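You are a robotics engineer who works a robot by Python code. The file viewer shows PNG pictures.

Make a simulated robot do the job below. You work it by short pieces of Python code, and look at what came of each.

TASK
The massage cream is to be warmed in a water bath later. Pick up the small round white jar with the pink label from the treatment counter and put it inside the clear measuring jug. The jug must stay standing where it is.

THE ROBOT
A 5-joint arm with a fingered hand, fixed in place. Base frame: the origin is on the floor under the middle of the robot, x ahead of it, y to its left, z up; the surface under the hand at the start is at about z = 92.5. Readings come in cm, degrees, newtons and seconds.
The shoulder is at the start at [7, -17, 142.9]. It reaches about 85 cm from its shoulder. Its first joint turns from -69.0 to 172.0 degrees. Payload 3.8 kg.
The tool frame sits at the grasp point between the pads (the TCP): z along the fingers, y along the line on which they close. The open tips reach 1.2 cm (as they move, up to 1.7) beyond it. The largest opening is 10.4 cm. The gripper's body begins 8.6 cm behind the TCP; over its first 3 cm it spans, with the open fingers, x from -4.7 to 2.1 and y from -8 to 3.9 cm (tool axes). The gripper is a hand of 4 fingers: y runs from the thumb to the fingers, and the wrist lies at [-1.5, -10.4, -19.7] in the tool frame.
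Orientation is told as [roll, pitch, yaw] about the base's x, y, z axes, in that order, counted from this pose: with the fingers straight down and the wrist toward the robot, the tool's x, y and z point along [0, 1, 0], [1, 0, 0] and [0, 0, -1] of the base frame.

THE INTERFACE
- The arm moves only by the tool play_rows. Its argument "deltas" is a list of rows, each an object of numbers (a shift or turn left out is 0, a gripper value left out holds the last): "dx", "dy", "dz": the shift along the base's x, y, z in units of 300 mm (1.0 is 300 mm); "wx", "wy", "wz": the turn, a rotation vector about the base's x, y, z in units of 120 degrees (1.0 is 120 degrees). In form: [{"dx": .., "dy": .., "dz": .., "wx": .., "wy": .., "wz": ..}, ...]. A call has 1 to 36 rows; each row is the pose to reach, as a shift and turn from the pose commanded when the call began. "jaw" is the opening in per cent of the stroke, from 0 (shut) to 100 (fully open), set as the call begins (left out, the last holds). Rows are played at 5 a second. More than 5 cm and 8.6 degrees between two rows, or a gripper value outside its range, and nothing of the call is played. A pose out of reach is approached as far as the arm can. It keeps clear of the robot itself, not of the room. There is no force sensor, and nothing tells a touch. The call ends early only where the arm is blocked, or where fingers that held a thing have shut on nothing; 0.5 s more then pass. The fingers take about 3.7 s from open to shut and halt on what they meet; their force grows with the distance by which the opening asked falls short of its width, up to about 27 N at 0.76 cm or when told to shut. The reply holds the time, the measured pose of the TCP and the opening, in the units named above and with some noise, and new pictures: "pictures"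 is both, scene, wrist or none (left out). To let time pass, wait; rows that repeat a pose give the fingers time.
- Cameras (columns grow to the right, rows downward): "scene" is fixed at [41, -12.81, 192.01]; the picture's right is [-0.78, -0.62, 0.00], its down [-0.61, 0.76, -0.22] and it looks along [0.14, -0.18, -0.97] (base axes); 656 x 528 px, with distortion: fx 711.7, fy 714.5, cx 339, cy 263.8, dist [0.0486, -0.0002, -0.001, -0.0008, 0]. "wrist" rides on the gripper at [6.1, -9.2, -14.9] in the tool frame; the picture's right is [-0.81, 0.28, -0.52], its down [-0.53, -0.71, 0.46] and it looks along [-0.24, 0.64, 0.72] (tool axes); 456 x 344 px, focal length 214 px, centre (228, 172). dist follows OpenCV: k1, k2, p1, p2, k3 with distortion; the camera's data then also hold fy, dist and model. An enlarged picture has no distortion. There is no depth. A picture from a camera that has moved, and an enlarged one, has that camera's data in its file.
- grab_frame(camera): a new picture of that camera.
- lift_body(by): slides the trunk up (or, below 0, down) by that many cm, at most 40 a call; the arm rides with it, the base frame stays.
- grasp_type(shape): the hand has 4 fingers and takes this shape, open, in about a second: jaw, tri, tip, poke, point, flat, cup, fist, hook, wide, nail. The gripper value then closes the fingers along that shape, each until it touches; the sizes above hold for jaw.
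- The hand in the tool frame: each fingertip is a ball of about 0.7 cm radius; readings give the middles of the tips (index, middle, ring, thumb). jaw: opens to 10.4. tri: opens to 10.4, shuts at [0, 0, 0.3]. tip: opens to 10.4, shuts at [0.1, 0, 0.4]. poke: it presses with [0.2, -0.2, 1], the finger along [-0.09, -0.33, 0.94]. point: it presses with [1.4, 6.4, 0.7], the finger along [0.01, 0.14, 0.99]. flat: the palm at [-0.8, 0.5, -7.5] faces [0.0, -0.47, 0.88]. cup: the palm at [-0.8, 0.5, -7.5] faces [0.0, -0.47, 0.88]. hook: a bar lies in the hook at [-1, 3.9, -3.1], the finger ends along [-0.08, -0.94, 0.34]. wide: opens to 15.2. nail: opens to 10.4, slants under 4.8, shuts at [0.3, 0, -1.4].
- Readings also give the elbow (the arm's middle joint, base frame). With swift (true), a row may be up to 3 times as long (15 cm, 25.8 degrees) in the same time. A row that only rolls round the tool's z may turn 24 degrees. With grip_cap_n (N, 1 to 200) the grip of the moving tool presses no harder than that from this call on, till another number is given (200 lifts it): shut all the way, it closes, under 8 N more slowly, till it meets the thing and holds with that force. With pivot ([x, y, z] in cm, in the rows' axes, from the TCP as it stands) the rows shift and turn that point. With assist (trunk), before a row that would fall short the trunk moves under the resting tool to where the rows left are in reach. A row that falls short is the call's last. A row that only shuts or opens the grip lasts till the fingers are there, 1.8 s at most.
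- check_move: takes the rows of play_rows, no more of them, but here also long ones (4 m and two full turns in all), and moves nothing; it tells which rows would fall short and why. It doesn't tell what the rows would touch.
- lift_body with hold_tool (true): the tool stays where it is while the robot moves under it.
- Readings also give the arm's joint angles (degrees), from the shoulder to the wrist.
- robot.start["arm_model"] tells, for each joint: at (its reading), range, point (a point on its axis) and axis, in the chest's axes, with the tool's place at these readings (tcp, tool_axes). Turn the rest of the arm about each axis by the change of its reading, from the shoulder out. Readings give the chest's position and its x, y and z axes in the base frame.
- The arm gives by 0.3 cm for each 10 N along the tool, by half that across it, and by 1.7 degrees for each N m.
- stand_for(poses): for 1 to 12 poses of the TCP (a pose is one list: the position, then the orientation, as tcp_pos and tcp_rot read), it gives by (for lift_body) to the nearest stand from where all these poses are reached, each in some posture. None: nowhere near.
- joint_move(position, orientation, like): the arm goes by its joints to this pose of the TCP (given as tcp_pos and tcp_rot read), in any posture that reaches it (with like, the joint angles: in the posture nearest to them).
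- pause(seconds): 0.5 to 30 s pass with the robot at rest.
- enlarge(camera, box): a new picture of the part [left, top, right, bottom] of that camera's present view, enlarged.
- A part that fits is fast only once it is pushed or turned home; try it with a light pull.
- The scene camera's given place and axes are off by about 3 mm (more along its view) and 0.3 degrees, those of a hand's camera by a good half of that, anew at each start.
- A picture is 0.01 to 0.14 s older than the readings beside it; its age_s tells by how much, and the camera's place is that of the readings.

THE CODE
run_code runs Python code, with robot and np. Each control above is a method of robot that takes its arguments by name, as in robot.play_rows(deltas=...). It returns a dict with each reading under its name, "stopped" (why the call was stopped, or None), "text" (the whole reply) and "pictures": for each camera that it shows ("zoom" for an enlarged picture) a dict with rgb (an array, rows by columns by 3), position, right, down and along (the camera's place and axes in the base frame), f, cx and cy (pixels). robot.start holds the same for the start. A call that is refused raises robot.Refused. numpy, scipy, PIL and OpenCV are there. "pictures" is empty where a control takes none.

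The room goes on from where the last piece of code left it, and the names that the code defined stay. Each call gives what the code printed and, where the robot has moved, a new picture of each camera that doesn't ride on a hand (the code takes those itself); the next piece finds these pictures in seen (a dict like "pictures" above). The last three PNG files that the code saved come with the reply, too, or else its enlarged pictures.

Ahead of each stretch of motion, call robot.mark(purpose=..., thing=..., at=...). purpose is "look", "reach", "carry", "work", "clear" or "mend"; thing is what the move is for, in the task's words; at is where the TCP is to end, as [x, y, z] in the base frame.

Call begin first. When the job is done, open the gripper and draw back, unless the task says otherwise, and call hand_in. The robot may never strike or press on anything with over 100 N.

Request:
begin()

```text
The code runs in /workdir/runs/start0.
time: 0.0
tcp_pos: [58.89, -39.18, 115.32]
tcp_rot: [0.0, 0.1, 0.0]
grip_width: 10.36
shape: jaw
fingertips: [[0.57, 5.86, 0.27], [-1.07, 5.93, 0.46], [-2.79, 5.86, 0.07], [0.0, -5.89, 0.14]]
joint angles: [-53.0, 140.2, 0.0, 89.9, 0.0, 0.1, 140.2]
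elbow: [29.61, -38.72, 156.18]
trunk travel left (down, up): [-88.2, 5.8]
chest position: [-0.01, -0.07, 142.86]
chest axes: [[1.0, 0.0, -0.0001], [0.0, 1.0, 0.0002], [0.0001, -0.0002, 1.0]]
at 0 s; pictures: scene
```

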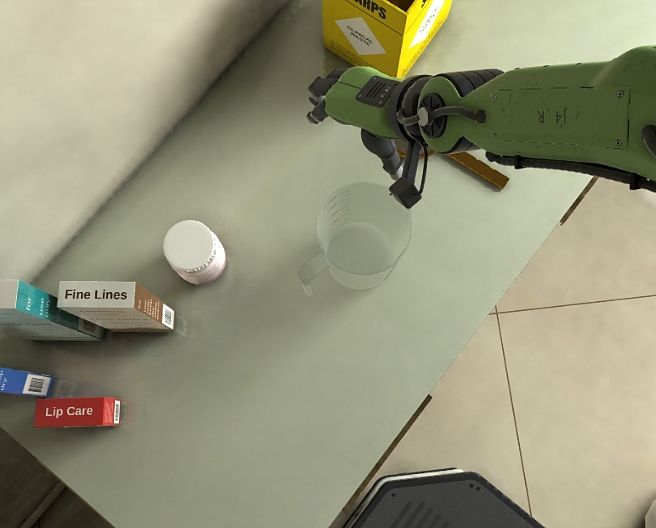

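```python
import numpy as np, cv2
from PIL import Image
print({k:v for k,v in robot.start.items() if k not in('pictures','text')})
for k,v in robot.start['pictures'].items(): print(k,{a:b for a,b in v.items() if a!='rgb'})
z1=robot.enlarge(camera='scene',box=[140,200,250,300])
z2=robot.enlarge(camera='scene',box=[280,165,440,310])
w=robot.grab_frame(camera='wrist')
for n,z in (('z1',z1),('z2',z2)):
    p=z['pictures']['zoom']; print({a:b for a,b in p.items() if a!='rgb'},p['rgb'].shape); Image.fromarray(p['rgb']).save(n+'.png')
p=w['pictures']['wrist']; print({a:b for a,b in p.items() if a!='rgb'})
Image.fromarray(p['rgb']).resize((912,688),Image.LANCZOS).save('w0.png')
```

```text
{'stopped': None, 'time': 0.0, 'tcp_pos': [58.89, -39.18, 115.32], 'tcp_rot': [0.0, 0.1, 0.0], 'grip_width': 10.36, 'shape': 'jaw', 'fingertips': [[0.57, 5.86, 0.27], [-1.07, 5.93, 0.46], [-2.79, 5.86, 0.07], [0.0, -5.89, 0.14]], 'joint angles': [-53.0, 140.2, 0.0, 89.9, 0.0, 0.1, 140.2], 'elbow': [29.61, -38.72, 156.18], 'trunk travel left (down, up)': [-88.2, 5.8], 'chest position': [-0.01, -0.07, 142.86], 'chest axes': [[1.0, 0.0, -0.0001], [0.0, 1.0, 0.0002], [0.0001, -0.0002, 1.0]], 'arm_model': {'at': [-53.0, 140.23, 0.0, 89.88, 0.0, 0.13, 140.23], 'range': [[-66.0, 170.0], [-23.0, 147.0], [0.0, 0.0], [2.0, 144.0], [0.0, 0.0], [-115.0, 115.0], [-172.0, 172.0]], 'point': [[6.99, -10.01, 0.01], [6.99, -16.92, 0.01], [13.24, -23.44, 4.72], [29.62, -38.64, 13.36], [36.9, -40.55, 7.5], [48.53, -40.58, -7.87], [51.84, -40.58, -12.27]], 'axis': [[0.0, -1.0, 0.0002], [-0.6019, 0.0002, 0.7986], [0.0, 0.0, 0.0], [0.5108, 0.7687, 0.3848], [0.0, 0.0, 0.0], [0.5108, 0.7687, 0.3848], [0.6019, -0.0002, -0.7986]], 'slides': [False, False, False, False, False, False, False], 'tcp': [58.98, -39.08, -27.6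], 'tool_axes': [[-0.0001, 1.0, -0.0003], [1.0, 0.0001, 0.0001], [0.0001, -0.0003, -1.0]]}}
scene {'position': array([ 41.  , -12.81, 192.01]), 'right': array([-0.7826, -0.6225,  0.    ]), 'down': array([-0.6066,  0.7627, -0.2245]), 'along': array([ 0.1398, -0.1757, -0.9745]), 'f': 711.7, 'cx': 339.0, 'cy': 263.8, 'fy': 714.5, 'dist': array([ 0.0486, -0.0002, -0.001 , -0.0008,  0.    ]), 'model': 'radial', 'age_s': 0.03}
wrist {'position': array([ 49.89, -33.07, 130.25]), 'right': array([ 0.274 , -0.8105,  0.5178]), 'down': array([-0.713 , -0.5325, -0.4562]), 'along': array([ 0.6455, -0.2442, -0.7237]), 'f': 214.3, 'cx': 228.0, 'cy': 172.0, 'age_s': 0.027}
{'position': array([ 41.  , -12.81, 192.01]), 'right': array([-0.7826, -0.6225,  0.    ]), 'down': array([-0.6066,  0.7627, -0.2245]), 'along': array([ 0.1398, -0.1757, -0.9745]), 'f': 3773.5, 'cx': 1088.7, 'cy': 336.1, 'age_s': 0.03} (527, 656, 3)
{'position': array([ 41.  , -12.81, 192.01]), 'right': array([-0.7826, -0.6225,  0.    ]), 'down': array([-0.6066,  0.7627, -0.2245]), 'along': array([ 0.1398, -0.1757, -0.9745]), 'f': 2600.8, 'cx': 251.2, 'cy': 359.2, 'age_s': 0.03} (527, 656, 3)
{'position': array([ 49.89, -33.07, 130.25]), 'right': array([ 0.274 , -0.8105,  0.5178]), 'down': array([-0.713 , -0.5325, -0.4562]), 'along': array([ 0.6455, -0.2442, -0.7237]), 'f': 214.3, 'cx': 228.0, 'cy': 172.0, 'age_s': 0.027}
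at 0 s; pictures: z1.png, z2.png, w0.png
```

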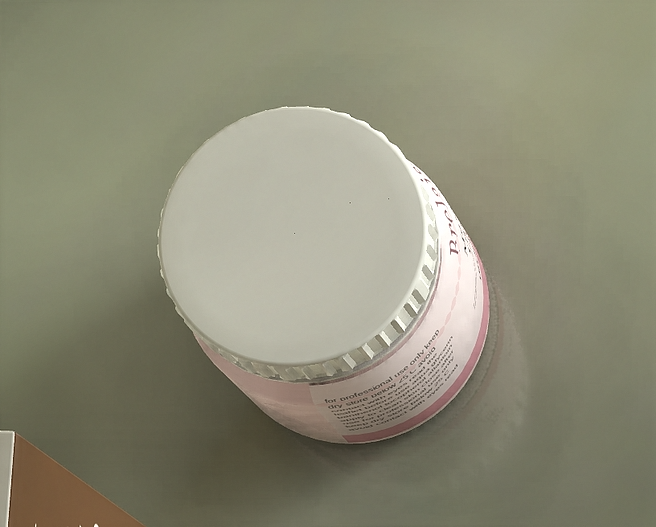

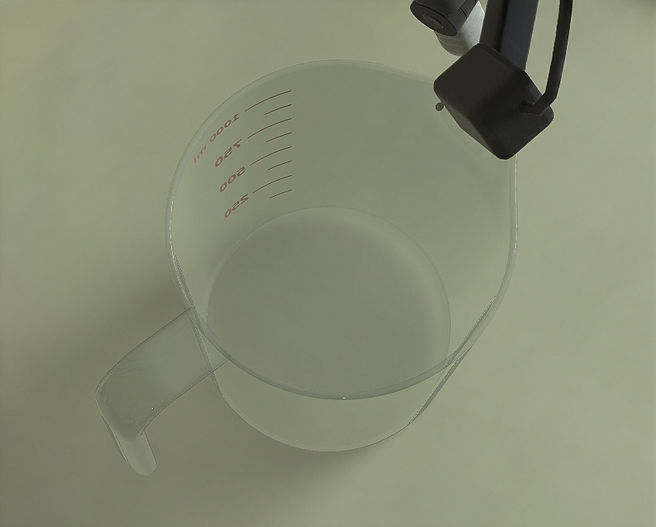

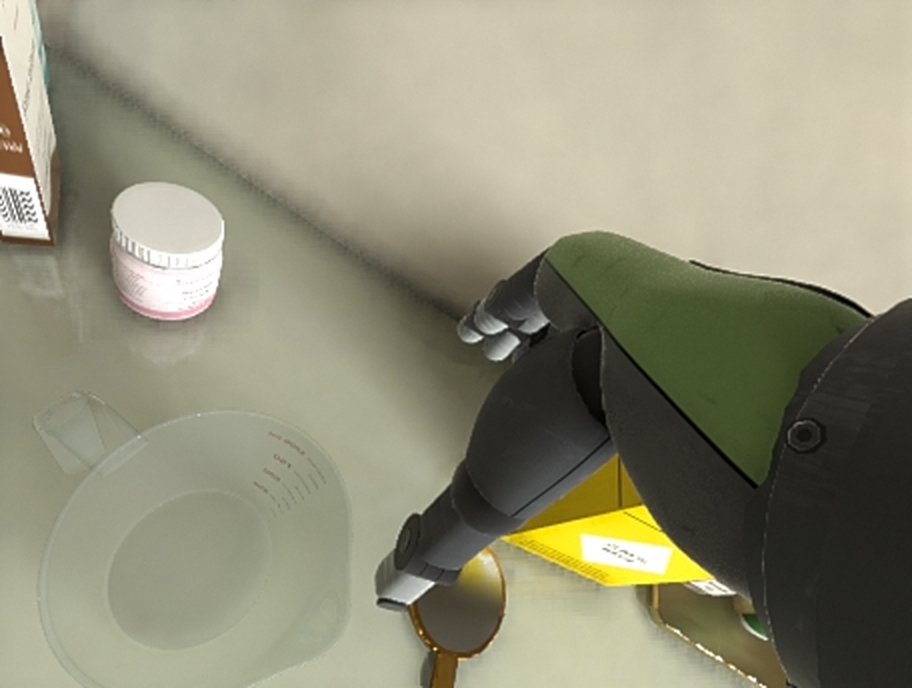

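```python
from scipy.optimize import least_squares
Z1=z1['pictures']['zoom'];Z2=z2['pictures']['zoom'];W0=w['pictures']['wrist'];S0=robot.start['pictures']['scene']
def ray(c,u,v):
    if 'dist' in c:
        K=np.array([[c['f'],0,c['cx']],[0,c['fy'],c['cy']],[0,0,1]])
        x,y=cv2.undistortPoints(np.array([[[u,v]]],float),K,c['dist'])[0,0]
    else: x=(u-c['cx'])/c['f'];y=(v-c['cy'])/c['f']
    d=c['right']*x+c['down']*y+c['along'];return d/np.linalg.norm(d)
def atz(c,u,v,z):
    d=ray(c,u,v);return c['position']+d*(z-c['position'][2])/d[2]
def proj(c,P):
    P=np.atleast_2d(P)-c['position'];x=P@c['right']/(P@c['along']);y=P@c['down']/(P@c['along'])
    if 'dist' in c:
        k1,k2,p1,p2,k3=c['dist'];r=x*x+y*y;s=1+k1*r+k2*r*r
        x,y=x*s+2*p1*x*y+p2*(r+2*x*x),y*s+p1*(r+2*y*y)+2*p2*x*y
    return np.c_[c['cx']+c['f']*x,c['cy']+c.get('fy',c['f'])*y]
def circ(c,pts,z):
    P=np.array([atz(c,u,v,z)[:2] for u,v in pts])
    r=least_squares(lambda a:np.linalg.norm(P-a[:2],axis=1)-a[2],[*P.mean(0),3]);return r.x.round(2),np.abs(r.fun).max().round(2)
lidS=[(161,240),(173,186),(210,139),(255,114),(300,108),(350,118),(395,152),(420,196),(424,236),(413,283),(380,329),(335,357),(285,365),(235,353),(195,324),(170,284)]
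lidW=[(u/2-.25,v/2-.25) for u,v in [(111,210),(120,191),(150,182),(185,187),(213,205),(224,229),(214,248),(185,255),(150,249),(122,231)]]
for z in (96,97,98,99,100,101): print(z,circ(Z1,lidS,z),circ(W0,lidW,z))
rimS=[(166,230),(176,175),(205,120),(250,80),(300,62),(340,60),(175,285),(205,335),(250,376),(300,396),(345,400),(400,391),(450,362),(490,315),(512,268)]
rimW=[(u/2-.25,v/2-.25) for u,v in [(38,590),(48,535),(80,482),(140,432),(200,411),(250,412),(300,432),(330,463),(45,640),(66,680)]]
for z in (103,104,105,106,107,108,109): print(z,circ(Z2,rimS,z),circ(W0,rimW,z))
botS=[(209,310),(225,263),(265,222),(325,206),(380,216),(425,255),(448,305),(450,340)]
botW=[(u/2-.25,v/2-.25) for u,v in [(106,585),(120,540),(160,503),(205,490),(250,506),(273,550),(258,605),(215,641),(165,650),(122,628)]]
for z in (92,92.5,93,94): print(z,circ(Z2,botS,z),circ(W0,botW,z))
print(circ(Z2,[(222,395),(250,424),(290,445),(330,451),(370,445),(405,428)],92.5))
print(circ(Z1,[(489,310),(482,355),(455,398),(420,425),(380,440),(345,444),(300,433)],92.8))
```

```text
96 (array([ 72.83, -19.24,   3.47]), np.float64(0.05)) (array([ 74.65, -16.45,   3.96]), np.float64(0.14))
97 (array([ 72.5 , -19.18,   3.43]), np.float64(0.05)) (array([ 73.92, -16.94,   3.85]), np.float64(0.14))
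98 (array([ 72.17, -19.11,   3.4 ]), np.float64(0.05)) (array([ 73.2 , -17.42,   3.73]), np.float64(0.13))
99 (array([ 71.84, -19.04,   3.36]), np.float64(0.05)) (array([ 72.48, -17.91,   3.62]), np.float64(0.13))
100 (array([ 71.51, -18.97,   3.32]), np.float64(0.05)) (array([ 71.76, -18.4 ,   3.5 ]), np.float64(0.12))
101 (array([ 71.17, -18.91,   3.29]), np.float64(0.05)) (array([ 71.03, -18.88,   3.38]), np.float64(0.12))
103 (array([ 54.29, -34.62,   6.26]), np.float64(0.1)) (array([ 53.8 , -33.89,   6.98]), np.float64(0.12))
104 (array([ 54.15, -34.37,   6.19]), np.float64(0.1)) (array([ 53.65, -33.86,   6.72]), np.float64(0.12))
105 (array([ 54.  , -34.13,   6.12]), np.float64(0.1)) (array([ 53.51, -33.83,   6.47]), np.float64(0.11))
106 (array([ 53.85, -33.88,   6.05]), np.float64(0.1)) (array([ 53.37, -33.8 ,   6.21]), np.float64(0.11))
107 (array([ 53.7 , -33.64,   5.98]), np.float64(0.09)) (array([ 53.22, -33.77,   5.95]), np.float64(0.1))
108 (array([ 53.55, -33.39,   5.91]), np.float64(0.09)) (array([ 53.08, -33.74,   5.7 ]), np.float64(0.1))
109 (array([ 53.4 , -33.15,   5.84]), np.float64(0.09)) (array([ 52.94, -33.71,   5.44]), np.float64(0.1))
92 (array([ 53.88, -33.94,   4.79]), np.float64(0.07)) (array([ 53.34, -33.89,   5.01]), np.float64(0.18))
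92.5 (array([ 53.81, -33.83,   4.77]), np.float64(0.07)) (array([ 53.3 , -33.88,   4.94]), np.float64(0.18))
93 (array([ 53.75, -33.73,   4.74]), np.float64(0.06)) (array([ 53.25, -33.87,   4.88]), np.float64(0.18))
94 (array([ 53.62, -33.52,   4.7 ]), np.float64(0.06)) (array([ 53.16, -33.85,   4.75]), np.float64(0.17))
(array([ 53.76, -33.79,   5.11]), np.float64(0.01))
(array([ 71.06, -18.88,   3.56]), np.float64(0.02))
at 0 s; pictures: none, as the robot has not moved
```

```python
from scipy.spatial.transform import Rotation as Rot
AM=robot.start['arm_model']
CH=np.array(robot.start['chest position'])
def fk(q,dz=0,full=False):
    R=np.eye(3);t=np.zeros(3);pts=[]
    for i in range(7):
        a=np.array(AM['axis'][i]);p=np.array(AM['point'][i])
        pts.append(R@p+t+CH+[0,0,dz])
        if np.linalg.norm(a)<.5: continue
        Ri=Rot.from_rotvec(a/np.linalg.norm(a)*np.radians(q[i]-AM['at'][i])).as_matrix()
        t=t+R@(p-Ri@p);R=R@Ri
    P=R@np.array(AM['tcp'])+t+CH+[0,0,dz];T=R@np.array(AM['tool_axes']).T
    return (P,T,pts) if full else (P,T)
R0=np.array([[0,1,0],[1,0,0],[0,0,-1.]]).T
def rpy(T): return Rot.from_matrix(T@R0.T).as_euler('xyz',degrees=True)
def Tof(r): return Rot.from_euler('xyz',r,degrees=True).as_matrix()@R0
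IDX=[0,1,3,5,6]
def ik(P,zt=(0,0,1),dz=0,q0=None):
    q0=np.array(AM['at'] if q0 is None else q0,float)
    zt=np.array(zt,float);zt/=np.linalg.norm(zt)
    def f(a):
        q=q0.copy();q[IDX]=a;p,T=fk(q,dz);return np.r_[p-P,30*(T@zt-[0,0,-1])]
    rg=np.array(AM['range'])[IDX]
    r=least_squares(f,np.clip(q0[IDX],rg[:,0]+.01,rg[:,1]-.01),bounds=(rg[:,0],rg[:,1]));q=q0.copy();q[IDX]=r.x
    return q,np.abs(r.fun).max(),rpy(fk(q,dz)[1])
np.set_printoptions(precision=2,suppress=True,linewidth=150)
for dz in (5,0,-5,-10,-15,-20):
  for P in ([71.1,-18.9,100],[71.1,-18.9,108],[71.1,-18.9,117],[53.5,-33.7,117],[53.5,-33.7,108],[53.5,-33.7,100.5]):
    q,e,r=ik(np.array(P),dz=dz);print(dz,P,q[IDX],round(e,2),r)
print('wall',atz(S0,290,0,92.5),atz(S0,35,280,92.5))
print('box',[atz(S0,u,v,92.5) for u,v in [(174,312),(173,331)]],[[atz(S0,u,v,z) for u,v in [(135,282),(133,308),(59,281)]] for z in (108,110,112)])
z3=robot.enlarge(camera='scene',box=[290,50,470,215]);Image.fromarray(z3['pictures']['zoom']['rgb']).save('z3.png')
z4=robot.enlarge(camera='wrist',box=[170,100,400,320]);Image.fromarray(z4['pictures']['zoom']['rgb']).save('z4.png')
```

```text
5 [71.1, -18.9, 100] [-65.06 147.    98.84 -21.47 168.85] 15.79 [  6.89   1.39 -21.01]
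5 [71.1, -18.9, 108] [-57.5  147.   101.66 -18.22 161.99] 14.08 [  6.3   -0.71 -13.96]
5 [71.1, -18.9, 117] [-48.81 147.   103.49 -12.63 155.12] 12.68 [ 5.6  -3.15 -6.2 ]
5 [53.5, -33.7, 117] [-52.22 139.7  107.09 -16.05 138.85] 0.0 [ 0.   -0.    1.09]
5 [53.5, -33.7, 108] [-66.   147.   104.29 -28.17 158.24] 1.75 [  0.08   0.59 -12.85]
5 [53.5, -33.7, 100.5] [-66.   144.72 105.37 -27.14 155.34] 8.51 [ -0.01   2.73 -12.09]
0 [71.1, -18.9, 100] [-60.36 147.   100.72 -19.62 164.5 ] 14.7 [  6.53   0.08 -16.61]
0 [71.1, -18.9, 108] [-52.68 147.   102.88 -15.37 158.03] 13.23 [ 5.91 -2.06 -9.6 ]
0 [71.1, -18.9, 117] [-44.01 147.   103.77  -8.66 151.87] 12.08 [ 5.24 -4.51 -2.13]
0 [53.5, -33.7, 117] [-43.38 134.37 103.84   1.85 120.33] 0.0 [ 0.   -0.   18.71]
0 [53.5, -33.7, 108] [-60.18 144.76 106.03 -24.45 151.55] 0.0 [ 0.  -0.  -8.1]
0 [53.5, -33.7, 100.5] [-66.   146.58 104.67 -27.77 157.37] 4.03 [ -0.03   1.35 -12.36]
-5 [71.1, -18.9, 100] [-55.58 147.   102.21 -17.16 160.37] 13.69 [  6.15  -1.25 -12.2 ]
-5 [71.1, -18.9, 108] [-47.85 147.   103.59 -11.89 154.43] 12.55 [ 5.52 -3.42 -5.37]
-5 [71.1, -18.9, 117] [-39.29 147.   103.47  -4.15 149.13] 11.6 [ 4.93 -5.88  1.64]
-5 [53.5, -33.7, 117] [-37.7  133.63  97.66  21.05 107.94] 0.0 [ 0.   -0.   35.26]
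-5 [53.5, -33.7, 108] [-50.27 138.41 106.89 -13.14 135.2 ] 0.0 [ 0.   -0.    4.11]
-5 [53.5, -33.7, 100.5] [-64.74 147.   104.49 -27.65 157.41] 0.17 [  0.07   0.03 -12.02]
-10 [71.1, -18.9, 100] [-50.75 147.   103.23 -14.05 156.54] 12.95 [ 5.75 -2.6  -7.89]
-10 [71.1, -18.9, 108] [-43.05 147.   103.75  -7.8  151.28] 11.97 [ 5.17 -4.79 -1.35]
-10 [71.1, -18.9, 117] [-34.72 147.   102.62   0.79 146.95] 11.27 [ 4.69 -7.24  5.01]
-10 [53.5, -33.7, 117] [-33.54 135.28  92.28  35.1  103.01] 0.0 [ 0.   -0.   45.19]
-10 [53.5, -33.7, 108] [-42.01 133.85 102.65   5.99 117.11] 0.0 [ 0.   -0.   22.49]
-10 [53.5, -33.7, 100.5] [-55.21 141.65 107.01 -19.76 143.98] 0.0 [ 0.   -0.   -2.86]
-15 [71.1, -18.9, 100] [-45.92 147.   103.72 -10.32 153.12] 12.31 [ 5.38 -3.97 -3.73]
-15 [71.1, -18.9, 108] [-38.36 147.   103.35  -3.19 148.65] 11.52 [ 4.87 -6.15  2.35]
-15 [71.1, -18.9, 117] [-30.36 147.   101.24   5.99 145.35] 11.08 [ 4.54 -8.62  7.92]
-15 [53.5, -33.7, 117] [-29.7  137.45  87.89  45.03 102.64] 0.0 [ 0.   -0.   49.88]
-15 [53.5, -33.7, 108] [-36.81 133.86  96.49  24.27 106.48] 0.0 [ 0.   -0.   37.75]
-15 [53.5, -33.7, 100.5] [-45.73 135.56 105.38  -4.26 125.72] 0.0 [ 0.   -0.   12.94]
-20 [71.1, -18.9, 100] [-41.16 147.   103.66  -6.01 150.16] 11.78 [ 5.04 -5.33  0.17]
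-20 [71.1, -18.9, 108] [-33.83 147.   102.38   1.82 146.58] 11.22 [ 4.65 -7.51  5.64]
-20 [71.1, -18.9, 117] [-26.25 147.    99.41  11.25 144.34] 11.06 [  4.5  -10.03  10.26]
-20 [53.5, -33.7, 117] [-25.99 139.78  83.99  52.17 105.38] 0.0 [ 0.   -0.   50.67]
-20 [53.5, -33.7, 108] [-32.76 135.69  91.34  37.37 102.64] 0.0 [ 0.   -0.   46.49]
-20 [53.5, -33.7, 100.5] [-39.14 133.45  99.5   15.8  110.71] 0.0 [ 0. -0. 31.]
wall [ 87.33 -58.83  92.5 ] [87.44 -2.15 92.5 ]
box [array([ 69.14, -10.85,  92.5 ]), array([67.47, -8.76, 92.5 ])] [[array([ 70.8 , -10.98, 108.  ]), array([ 68.87,  -8.5 , 108.  ]), array([ 77.91,  -5.48, 108.  ])], [array([ 70.09, -11.03, 110.  ]), array([ 68.2 ,  -8.61, 110.  ]), array([ 77.04,  -5.65, 110.  ])], [array([ 69.38, -11.07, 112.  ]), array([ 67.54,  -8.71, 112.  ]), array([ 76.16,  -5.83, 112.  ])]]
at 0 s; pictures: z3.png, z4.png
```

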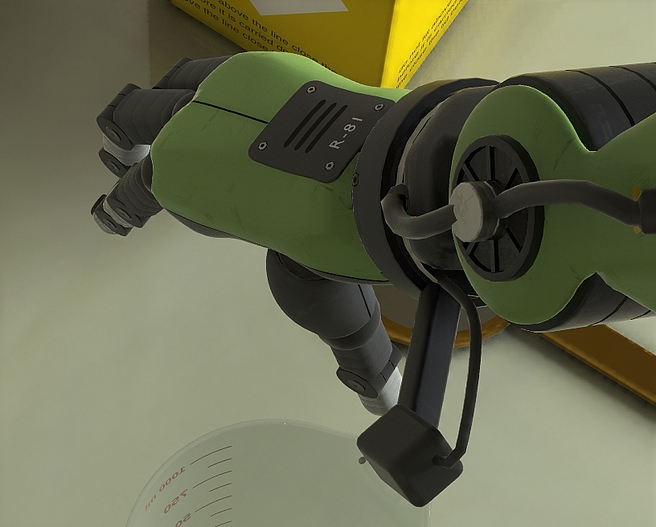

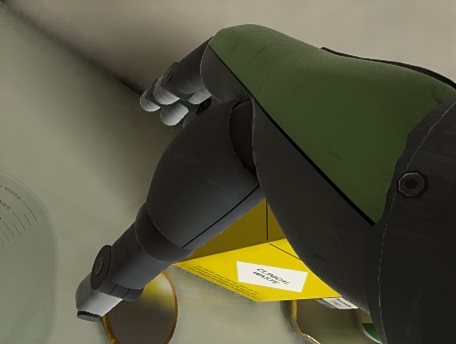

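```python
RG=np.array(AM['range'])
rng=np.random.default_rng(0)
def allik(P,dz,zt=(0,0,1),n=25):
    sols=[]
    for k in range(n):
        q0=rng.uniform(RG[:,0],RG[:,1]+1e-9)
        q,e,r=ik(np.array(P),zt,dz,q0)
        if e<.05 and not any(np.abs(q-s[0]).max()<1 for s in sols): sols.append((q,r))
    return sols
import time
t=time.time()
for P in ([71.1,-18.9,100],[53.5,-33.7,100.5]):
  for dz in (5,0,-10,-20,-30,-40):
    for q,r in allik(P,dz,n=14): print(P,dz,q[IDX],r,'elbow',fk(q,dz,True)[2][3])
print(time.time()-t)
```

```text
[71.1, -18.9, 100] 5 [ 44.     2.61  40.18 -47.24   3.14] [ 0.   -0.   -4.32] elbow [ 32.68 -18.54 125.53]
[71.1, -18.9, 100] 0 [ 42.48   2.76  53.19 -58.74   3.41] [ 0.   -0.   -4.59] elbow [ 32.08 -18.63 119.86]
[71.1, -18.9, 100] -10 [ 45.72   3.01  67.37 -76.18   3.51] [ 0.   -0.   -4.97] elbow [ 33.33 -18.78 111.32]
[71.1, -18.9, 100] -20 [ 53.67   3.16  72.97 -89.72   3.13] [ 0.   -0.   -5.05] elbow [ 36.06 -18.87 105.18]
[71.1, -18.9, 100] -30 [ 64.88   3.2   71.7  -99.63   2.28] [ 0.   -0.   -4.72] elbow [ 38.94 -18.89 101.17]
[71.1, -18.9, 100] -40 [  78.8     3.14   63.24 -105.06    1.03] [ 0.  -0.  -3.9] elbow [ 40.82 -18.85  99.2 ]
[53.5, -33.7, 100.5] 5 [ 10.21  20.15  91.96 -70.93  34.32] [  0.    -0.   -32.33] elbow [ 15.55 -28.7  117.02]
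[53.5, -33.7, 100.5] 0 [ 12.37  21.52  99.24 -81.32  36.58] [  0.    -0.   -35.48] elbow [ 16.65 -29.46 112.65]
[53.5, -33.7, 100.5] -10 [  20.78   23.54  109.14 -101.04   38.38] [  0.   -0.  -41.1] elbow [ 20.8  -30.56 104.82]
[53.5, -33.7, 100.5] -10 [-55.21 141.65 107.01 -19.76 143.98] [ 0.   -0.   -2.86] elbow [ 30.54 -38.06 145.64]
[53.5, -33.7, 100.5] -20 [-39.14 133.45  99.5   15.8  110.71] [ 0. -0. 31.] elbow [ 24.02 -41.64 139.12]
[53.5, -33.7, 100.5] -30 [-30.84 136.78  89.13  42.39 102.38] [ 0.   -0.   48.93] elbow [ 22.21 -40.24 132.61]
[53.5, -33.7, 100.5] -40 [-23.57 141.52  81.27  56.07 108.66] [ 0.   -0.   49.46] elbow [ 20.32 -38.12 126.06]
2.681004047393799
at 0 s; pictures: none, as the robot has not moved
```

```python
def zoom(cam,box,name,scale=1):
    p=robot.enlarge(camera=cam,box=box)['pictures']['zoom']
    im=Image.fromarray((255*(p['rgb']/255.)**0.7).astype(np.uint8))
    if scale!=1: im=im.resize((int(im.width*scale),int(im.height*scale)),Image.LANCZOS)
    im.save(name+'.png');return p
A=zoom('scene',[295,60,375,130],'a',1.5)
B=zoom('scene',[345,115,425,185],'b',1.5)
C=zoom('wrist',[215,110,315,190],'c',2)
```

```text
at 0 s; pictures: a.png, b.png, c.png
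```

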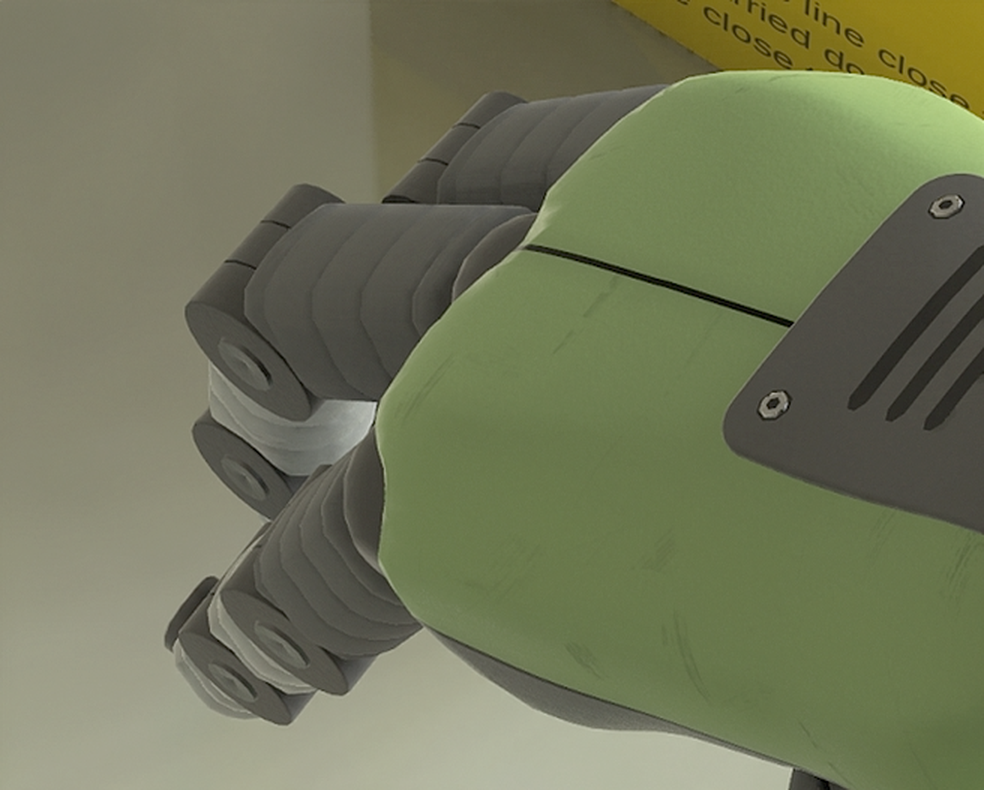

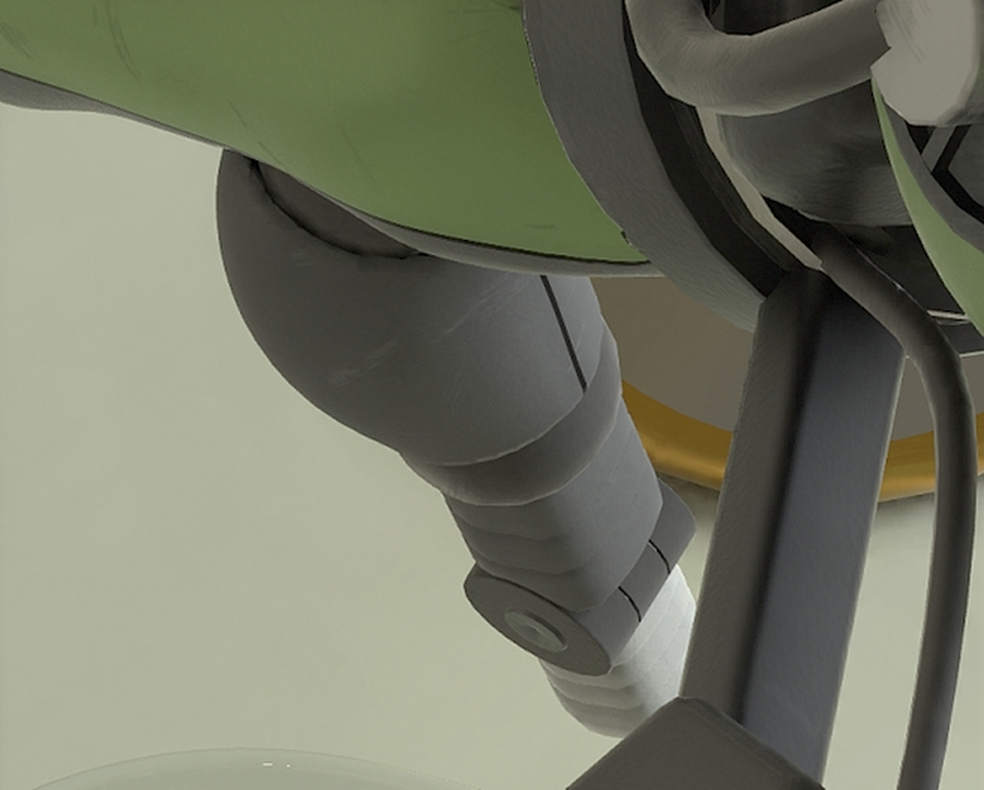

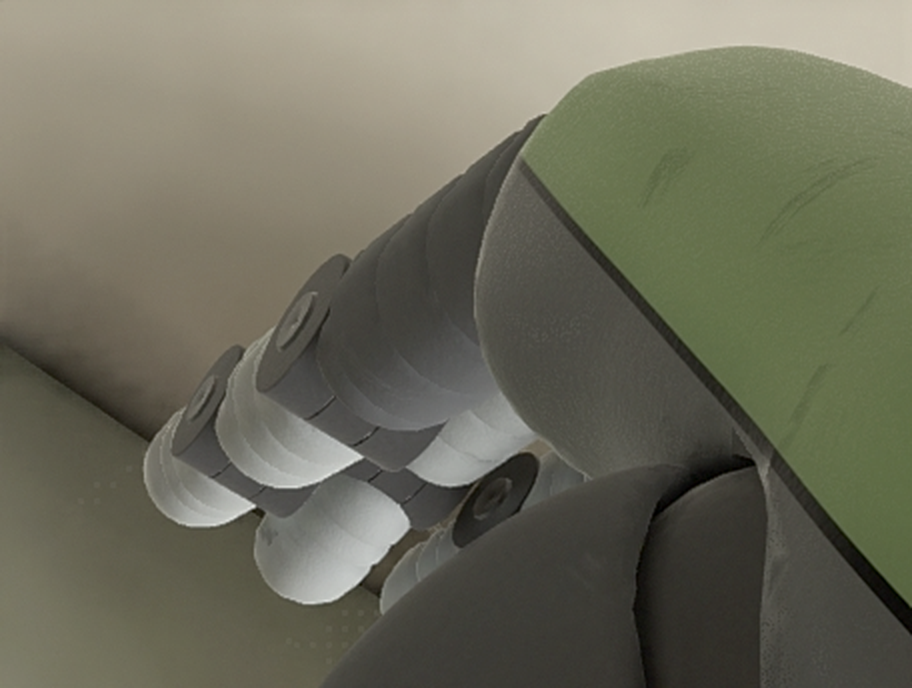

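```python
def tri(obs):
    M=np.zeros((3,3));b=np.zeros(3)
    for c,u,v in obs:
        d=ray(c,u,v);Q=np.eye(3)-np.outer(d,d);M+=Q;b+=Q@c['position']
    P=np.linalg.solve(M,b)
    return P,[round(float(np.linalg.norm(np.cross(ray(c,u,v),P-c['position']))),2) for c,u,v in obs]
P0=np.array([58.97,-39.15,115.28]);T0=Tof([0,0,0])
tl=lambda P:T0.T@(P-P0)
for n,o in dict(pip=[(A,280/1.5,642/1.5),(C,294/2,322/2)],dip=[(A,232/1.5,680/1.5),(C,201/2,401/2)],thip=[(B,534/1.5,630/1.5),(W0,408/2,539/2)]).items():
    P,e=tri(o);print(n,tl(P),e)
for n,(u,v),zs in (('midpip',(243,365),(-4.5,-4,-3.5)),('middip',(240,478),(-2,-1.5,-1))):
    print(n,[tl(atz(A,u/1.5,v/1.5,115.28-z)) for z in zs])
for f in robot.start['fingertips']: print(proj(C,P0+T0@f)*2, proj(A,P0+T0@f)*1.5,proj(B,P0+T0@f)*1.5,proj(W0,P0+T0@f)*2)
# bin
print('bin bottom',atz(S0,323,44,92.5),atz(S0,400,80,92.5),atz(S0,447,20,92.5))
print('bin W',atz(W0,503/2,540/2,92.5),atz(W0,607/2,585/2,92.5))
print([atz(S0,406,11,z) for z in (105,108,110,112,115)])
qs=np.array(AM['at'],float)
qg,e,r=ik(np.array([69,-20,112.]),q0=[42,3,0,53,0,-58,3]);print(qg,e,r)
for s in np.linspace(0,1,11):
    P,T,pts=fk(qs+(qg-qs)*s,0,True);print(round(s,1),P,rpy(T),'elb',pts[3],'wr',pts[5])
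```

```text
pip [ 1.5   4.89 -3.26] [0.11, 0.11]
dip [ 1.27  5.8  -0.75] [0.12, 0.12]
thip [ 0.68 -4.91 -1.03] [0.19, 0.19]
midpip [array([ 0.02,  6.59, -4.5 ]), array([-0.16,  6.76, -4.  ]), array([-0.34,  6.93, -3.5 ])]
middip [array([ 0.08,  6.69, -2.  ]), array([-0.1 ,  6.86, -1.5 ]), array([-0.28,  7.02, -1.  ])]
[[193.71 469.13]] [[280.92 658.86]] [[-286.07   38.48]] [[469.01 329.1 ]]
[[294.18 544.97]] [[376.74 546.32]] [[-190.71  -73.52]] [[492.37 346.74]]
[[421.57 608.9 ]] [[486.57 411.83]] [[ -81.39 -207.37]] [[522.01 361.61]]
[[-119.53 1533.  ]] [[1232.85 1292.77]] [[661.35 669.39]] [[396.14 576.56]]
bin bottom [ 78.66 -56.22  92.5 ] [ 65.78 -58.85  92.5 ] [ 66.17 -71.27  92.5 ]
bin W [ 64.96 -57.93  92.5 ] [ 66.03 -72.3   92.5 ]
[array([ 68.16, -61.56, 105.  ]), array([ 67.23, -59.88, 108.  ]), array([ 66.6 , -58.76, 110.  ]), array([ 65.98, -57.64, 112.  ]), array([ 65.04, -55.96, 115.  ])]
[ 43.29   4.24   0.    76.37   0.   -82.85   5.16] 1.4999999509157647e-06 [ 0.   -0.   -7.03]
0.0 [ 58.97 -39.15 115.26] [-0.02 -0.01  0.01] elb [ 29.61 -38.71 156.22] wr [ 48.52 -40.65 134.99]
0.1 [ 60.42 -48.7  121.53] [ -5.15 -15.6   -4.56] elb [ 23.05 -44.24 155.57] wr [ 45.1  -47.21 137.77]
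0.2 [ 58.92 -57.59 125.49] [ -9.73 -27.74 -11.01] elb [ 16.83 -48.24 152.28] wr [ 41.19 -52.25 138.06]
0.3 [ 55.72 -64.7  126.18] [-12.23 -35.56 -19.71] elb [ 11.96 -50.49 146.75] wr [ 37.9  -55.44 136.04]
0.4 [ 52.48 -68.99 123.47] [-12.15 -38.34 -29.88] elb [  9.23 -50.86 139.75] wr [ 36.17 -56.53 132.37]
0.5 [ 50.77 -69.62 118.23] [-10.63 -35.9  -38.96] elb [  9.06 -49.33 132.3 ] wr [ 36.58 -55.37 128.03]
0.6 [ 51.58 -66.16 112.07] [ -9.15 -29.19 -44.  ] elb [ 11.41 -45.99 125.51] wr [ 39.24 -51.96 124.19]
0.7 [ 54.98 -58.7  107.  ] [ -7.8  -20.03 -43.47] elb [ 15.82 -41.03 120.37] wr [ 43.75 -46.43 121.98]
0.8 [ 60.1  -47.81 104.77] [ -5.84 -10.67 -36.94] elb [ 21.49 -34.71 117.62] wr [ 49.27 -39.03 122.27]
0.9 [ 65.37 -34.5  106.42] [ -2.91  -3.41 -24.54] elb [ 27.37 -27.4  117.61] wr [ 54.6  -30.14 125.54]
1.0 [ 69. -20. 112.] [ 0.   -0.   -7.03] elb [ 32.36 -19.51 120.25] wr [ 58.44 -20.21 131.72]
at 0 s; pictures: none, as the robot has not moved
```

```python
from scipy.interpolate import CubicSpline
JAR=np.array([71.1,-18.9,101.0]);JUG=np.array([53.5,-33.75,106.8])
qg,e,r=ik(np.array([71.05,-19.15,107.]),q0=[42,3,0,53,0,-58,3]);print(qg,e,r)
HP=np.array([[0.6,6.5,1],[0,-6.8,1],[-3,6,1],[6.1,-9.2,-13],[-4.7,3,-7],[-4.7,-5,-10]])
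K=6
def mk(a):
    Q=np.vstack([qs[IDX],a.reshape(K-1,5),qg[IDX]]);return CubicSpline(np.linspace(0,1,K+1),Q)
def full(a): q=np.zeros(7);q[IDX]=a;return q
def cost(a):
    ss=np.linspace(0,1,25);Q=mk(a)(ss);F=[fk(full(x)) for x in Q];P=np.array([f[0] for f in F])
    dR=np.array([Rot.from_matrix(F[i+1][1]@F[i][1].T).as_rotvec(degrees=True) for i in range(24)])
    low=np.array([(f[0]+HP@f[1].T)[:,2].min() for f in F])
    d=np.linalg.norm(P[:,:2]-JAR[:2],axis=1);need=np.minimum(114,105.8+d*0.9)
    return np.r_[np.diff(P,axis=0).ravel(),0.3*dR.ravel(),0.25*np.diff(Q,axis=0).ravel(),3*np.diff(P,2,axis=0).ravel(),3*np.maximum(0,need-low),np.maximum(0,np.abs(Q[:,3])-100),np.maximum(0,Q[:,2]-130),np.maximum(0,Q[:,1]-142),np.maximum(0,-60-Q[:,0])]
a0=np.array([qs[IDX]+(qg-qs)[IDX]*s for s in np.linspace(0,1,K+1)[1:-1]]).ravel()
t=time.time();res=least_squares(cost,a0,max_nfev=25);print(time.time()-t)
sp=mk(res.x)
for s in np.linspace(0,1,16):
    q=full(sp(s));P,T,pts=fk(q,0,True);print(round(s,2),q[IDX].round(0),P,rpy(T),'elb',pts[3].round(0),'wr',pts[5].round(0),'low',(P+HP@T.T)[:,2].min().round(1))
def rows_from(poses,Pc,Tc):
    out=[]
    for P,T in poses:
        d=(P-Pc)/30;w=Rot.from_matrix(T@Tc.T).as_rotvec(degrees=True)/120
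        out.append(dict(dx=float(d[0]),dy=float(d[1]),dz=float(d[2]),wx=float(w[0]),wy=float(w[1]),wz=float(w[2])))
    return out
def steps(poses,Pc,Tc):
    L=[(Pc,Tc)]+list(poses)
    return max(np.linalg.norm(L[i+1][0]-L[i][0]) for i in range(len(poses))),max(np.degrees(Rot.from_matrix(L[i+1][1]@L[i][1].T).magnitude()) for i in range(len(poses)))
def ease(n,k=4):
    v=np.minimum(1,np.minimum(np.arange(1,n+1),np.arange(n,0,-1))/k);return np.cumsum(v)/v.sum()
poses=[fk(full(sp(s))) for s in ease(26)]
Pc,Tc=fk(qs);rows=rows_from(poses,Pc,Tc);print(steps(poses,Pc,Tc))
print(robot.check_move(deltas=rows)['text'])
```

```text
[ 44.05   3.16   0.    64.37   0.   -71.52   3.8 ] 1.4999999775611172e-06 [ 0.   -0.   -5.24]
1.607116460800171
0.0 [-53. 140.  90.   0. 140.] [ 58.97 -39.15 115.26] [-0.02 -0.01  0.01] elb [ 30. -39. 156.] wr [ 49. -41. 135.] low 114.3
0.07 [-46. 132.  98.  -6. 133.] [ 56.94 -39.68 116.75] [ 1.46 -5.58  0.03] elb [ 25. -42. 156.] wr [ 45. -42. 135.] low 115.1
0.13 [-40. 121. 104. -12. 124.] [ 55.25 -40.07 118.02] [  3.29 -12.1   -0.67] elb [ 20. -46. 155.] wr [ 41. -43. 135.] low 115.6
0.2 [-33. 109. 109. -17. 114.] [ 54.13 -40.11 119.01] [  5.29 -19.36  -2.26] elb [ 16. -49. 151.] wr [ 38. -43. 134.] low 115.8
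0.27 [-26.  96. 113. -22. 103.] [ 53.69 -39.79 119.73] [  7.4  -26.8   -5.03] elb [ 11. -51. 145.] wr [ 35. -42. 132.] low 115.8
0.33 [-19.  83. 116. -27.  91.] [ 53.91 -39.13 120.19] [  9.68 -33.54  -9.2 ] elb [  8. -51. 138.] wr [ 34. -41. 130.] low 115.6
0.4 [-12.  69. 118. -33.  80.] [ 54.71 -38.15 120.36] [ 12.11 -38.57 -14.59] elb [  7. -49. 130.] wr [ 34. -39. 129.] low 115.4
0.47 [ -5.  56. 119. -40.  68.] [ 56.08 -36.86 120.39] [ 14.2  -41.19 -20.31] elb [  8. -45. 124.] wr [ 35. -36. 128.] low 115.2
0.53 [  2.  44. 119. -47.  56.] [ 57.91 -35.32 120.46] [ 15.05 -41.16 -24.87] elb [ 11. -40. 119.] wr [ 37. -33. 128.] low 115.3
0.6 [ 10.  34. 117. -55.  45.] [ 60.03 -33.47 120.45] [ 14.23 -38.63 -26.98] elb [ 15. -36. 116.] wr [ 39. -30. 129.] low 115.4
0.67 [ 17.  25. 114. -62.  36.] [ 62.22 -31.28 119.98] [ 12.08 -34.05 -26.34] elb [ 19. -31. 114.] wr [ 42. -28. 130.] low 115.4
0.73 [ 23.  19. 108. -68.  28.] [ 64.34 -28.9  118.72] [  9.29 -28.   -23.66] elb [ 22. -28. 114.] wr [ 46. -26. 131.] low 114.7
0.8 [ 29.  13. 101. -73.  21.] [ 66.34 -26.47 116.71] [  6.42 -21.07 -19.82] elb [ 26. -25. 115.] wr [ 49. -24. 131.] low 113.3
0.87 [ 34.   9.  91. -75.  15.] [ 68.19 -24.06 114.03] [  3.82 -13.79 -15.38] elb [ 28. -22. 117.] wr [ 53. -23. 131.] low 111.4
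0.93 [ 39.   6.  79. -74.   9.] [ 69.81 -21.67 110.76] [  1.65  -6.61 -10.54] elb [ 31. -21. 119.] wr [ 57. -21. 129.] low 109.0
1.0 [ 44.   3.  64. -72.   4.] [ 71.05 -19.15 107.  ] [ 0.   -0.   -5.24] elb [ 33. -19. 121.] wr [ 61. -20. 127.] low 106.0
(np.float64(2.8881014163185825), np.float64(5.683088334442483))
every row is in reach
fingertips at the last pose, as now bent (base frame): [[76.9, -19.0, 106.8], [76.8, -20.7, 106.6], [76.7, -22.4, 107.0], [65.2, -18.6, 106.9]]
at 0 s; pictures: scene
```

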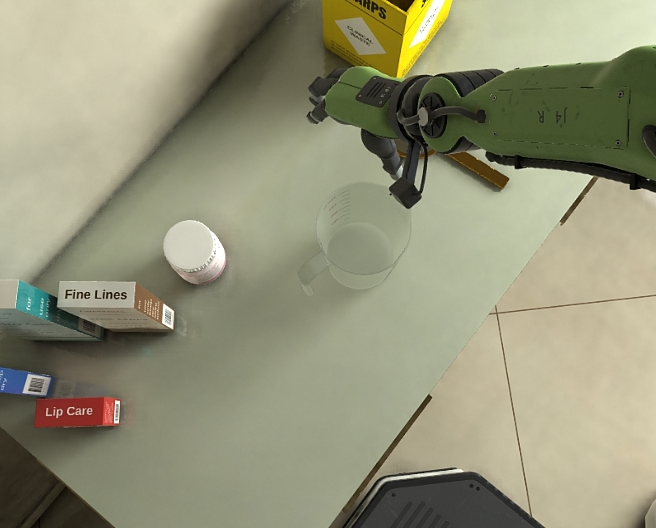

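```python
robot.mark(purpose='reach',thing='small round white jar with the pink label',at=[71.1,-18.9,100.4])
r=robot.grasp_type(shape='tip');print(r['text'])
r=robot.play_rows(deltas=rows,pictures='both');print(r['text'])
Pc,Tc=poses[-1]
W1=r['pictures']['wrist'];Image.fromarray(W1['rgb']).resize((1368,1032),Image.LANCZOS).save('w1.png')
r1=r
```

```text
time: 0.9
tcp_pos: [58.89, -39.18, 115.32]
tcp_rot: [0.0, 0.1, 0.0]
grip_width: 10.32
shape: tip
fingertips: [[0.1, 5.82, 0.32], [-0.84, -0.28, -4.4], [-2.52, -0.69, -4.96], [0.0, -5.89, 0.14]]
joint angles: [-53.0, 140.2, 0.0, 89.9, 0.0, 0.1, 140.2]
elbow: [29.61, -38.72, 156.18]
trunk travel left (down, up): [-88.2, 5.8]
chest position: [-0.02, -0.07, 142.86]
chest axes: [[1.0, 0.0, 0.0], [0.0, 1.0, 0.0002], [0.0, -0.0002, 1.0]]
time: 6.5
tcp_pos: [71.04, -19.04, 107.07]
tcp_rot: [0.2, -0.1, -5.4]
grip_width: 10.38
shape: tip
fingertips: [[0.02, 5.76, 0.2], [-0.93, -0.34, -4.77], [-2.54, -0.68, -5.53], [-0.06, -5.97, 0.26]]
joint angles: [44.0, 3.1, 0.0, 64.2, 0.0, -71.2, 4.0]
elbow: [32.47, -18.71, 120.72]
joints allow a turn about the tool's z of: [0.0, 0.0]
trunk travel left (down, up): [-88.2, 5.8]
chest position: [0.16, -0.08, 143.08]
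chest axes: [[1.0, 0.0, -0.0002], [0.0, 1.0, 0.0001], [0.0002, -0.0001, 1.0]]
at 6 s; pictures: scene, w1.png
```

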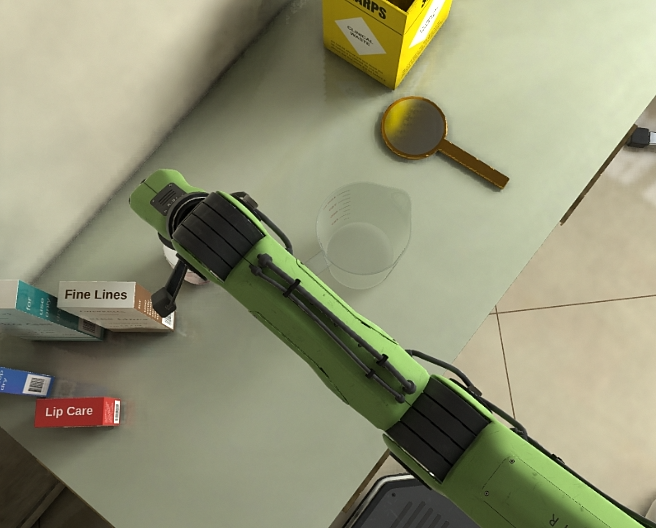

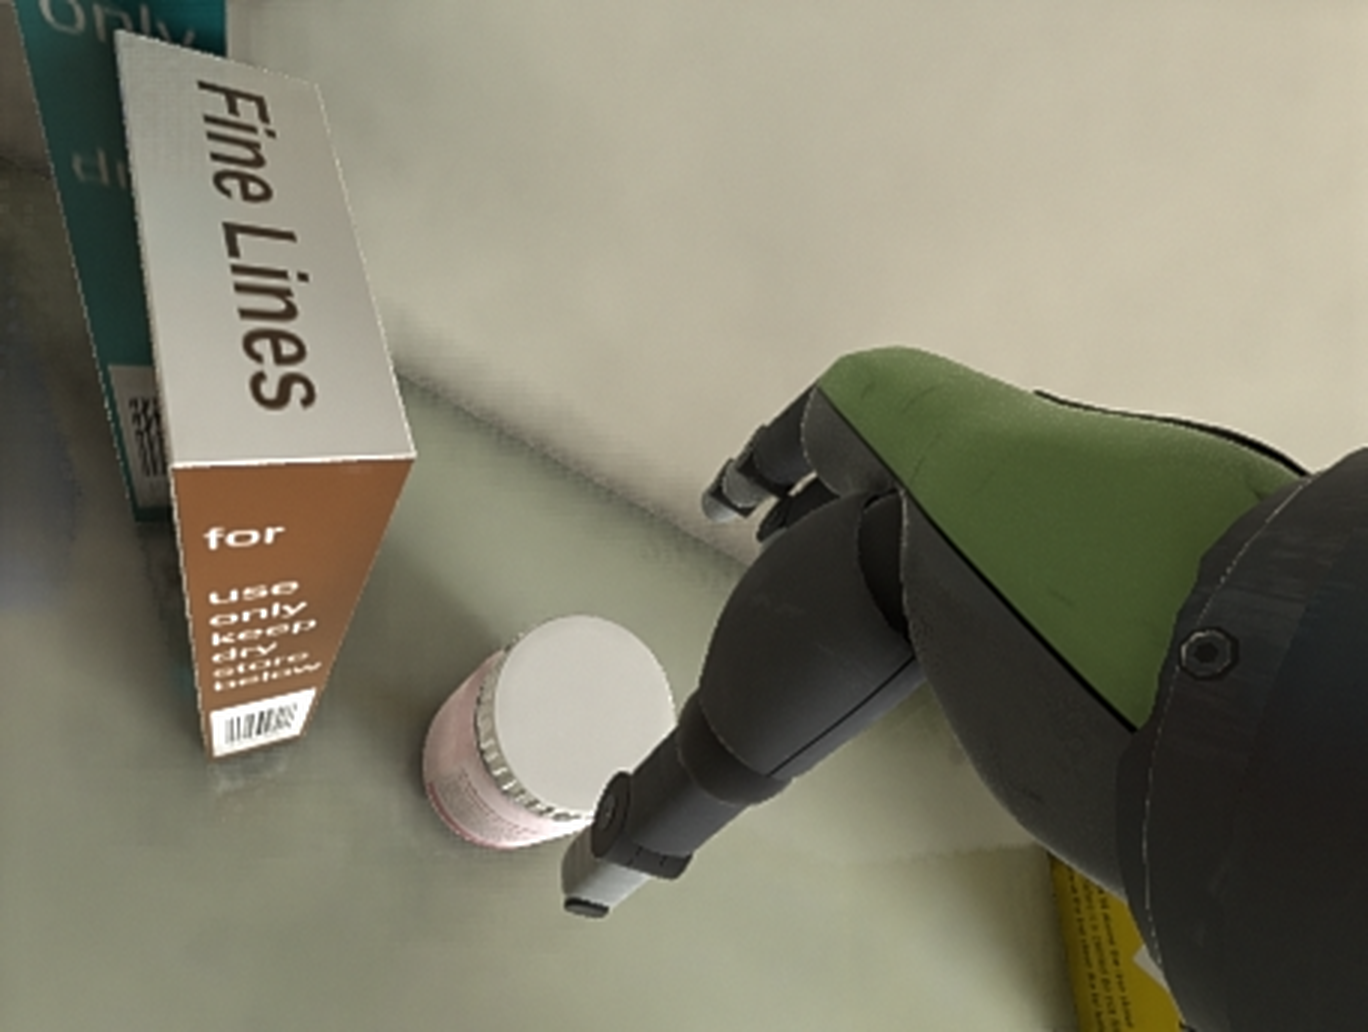

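```python
D=zoom('wrist',[125,195,250,290],'d',2.5)
p=robot.enlarge(camera='scene',box=[290,172,430,302])['pictures']['zoom'];E=p
g=p['rgb'].astype(float);lo,hi=np.percentile(g,[.5,99.8]);Image.fromarray(np.clip((g-lo)/(hi-lo)*255,0,255).astype(np.uint8)).resize((1312,1054),Image.LANCZOS).save('e.png')
print(D['rgb'].shape,E['rgb'].shape)
```

```text
(344, 456, 3) (527, 656, 3)
at 6 s; pictures: d.png, e.png
```

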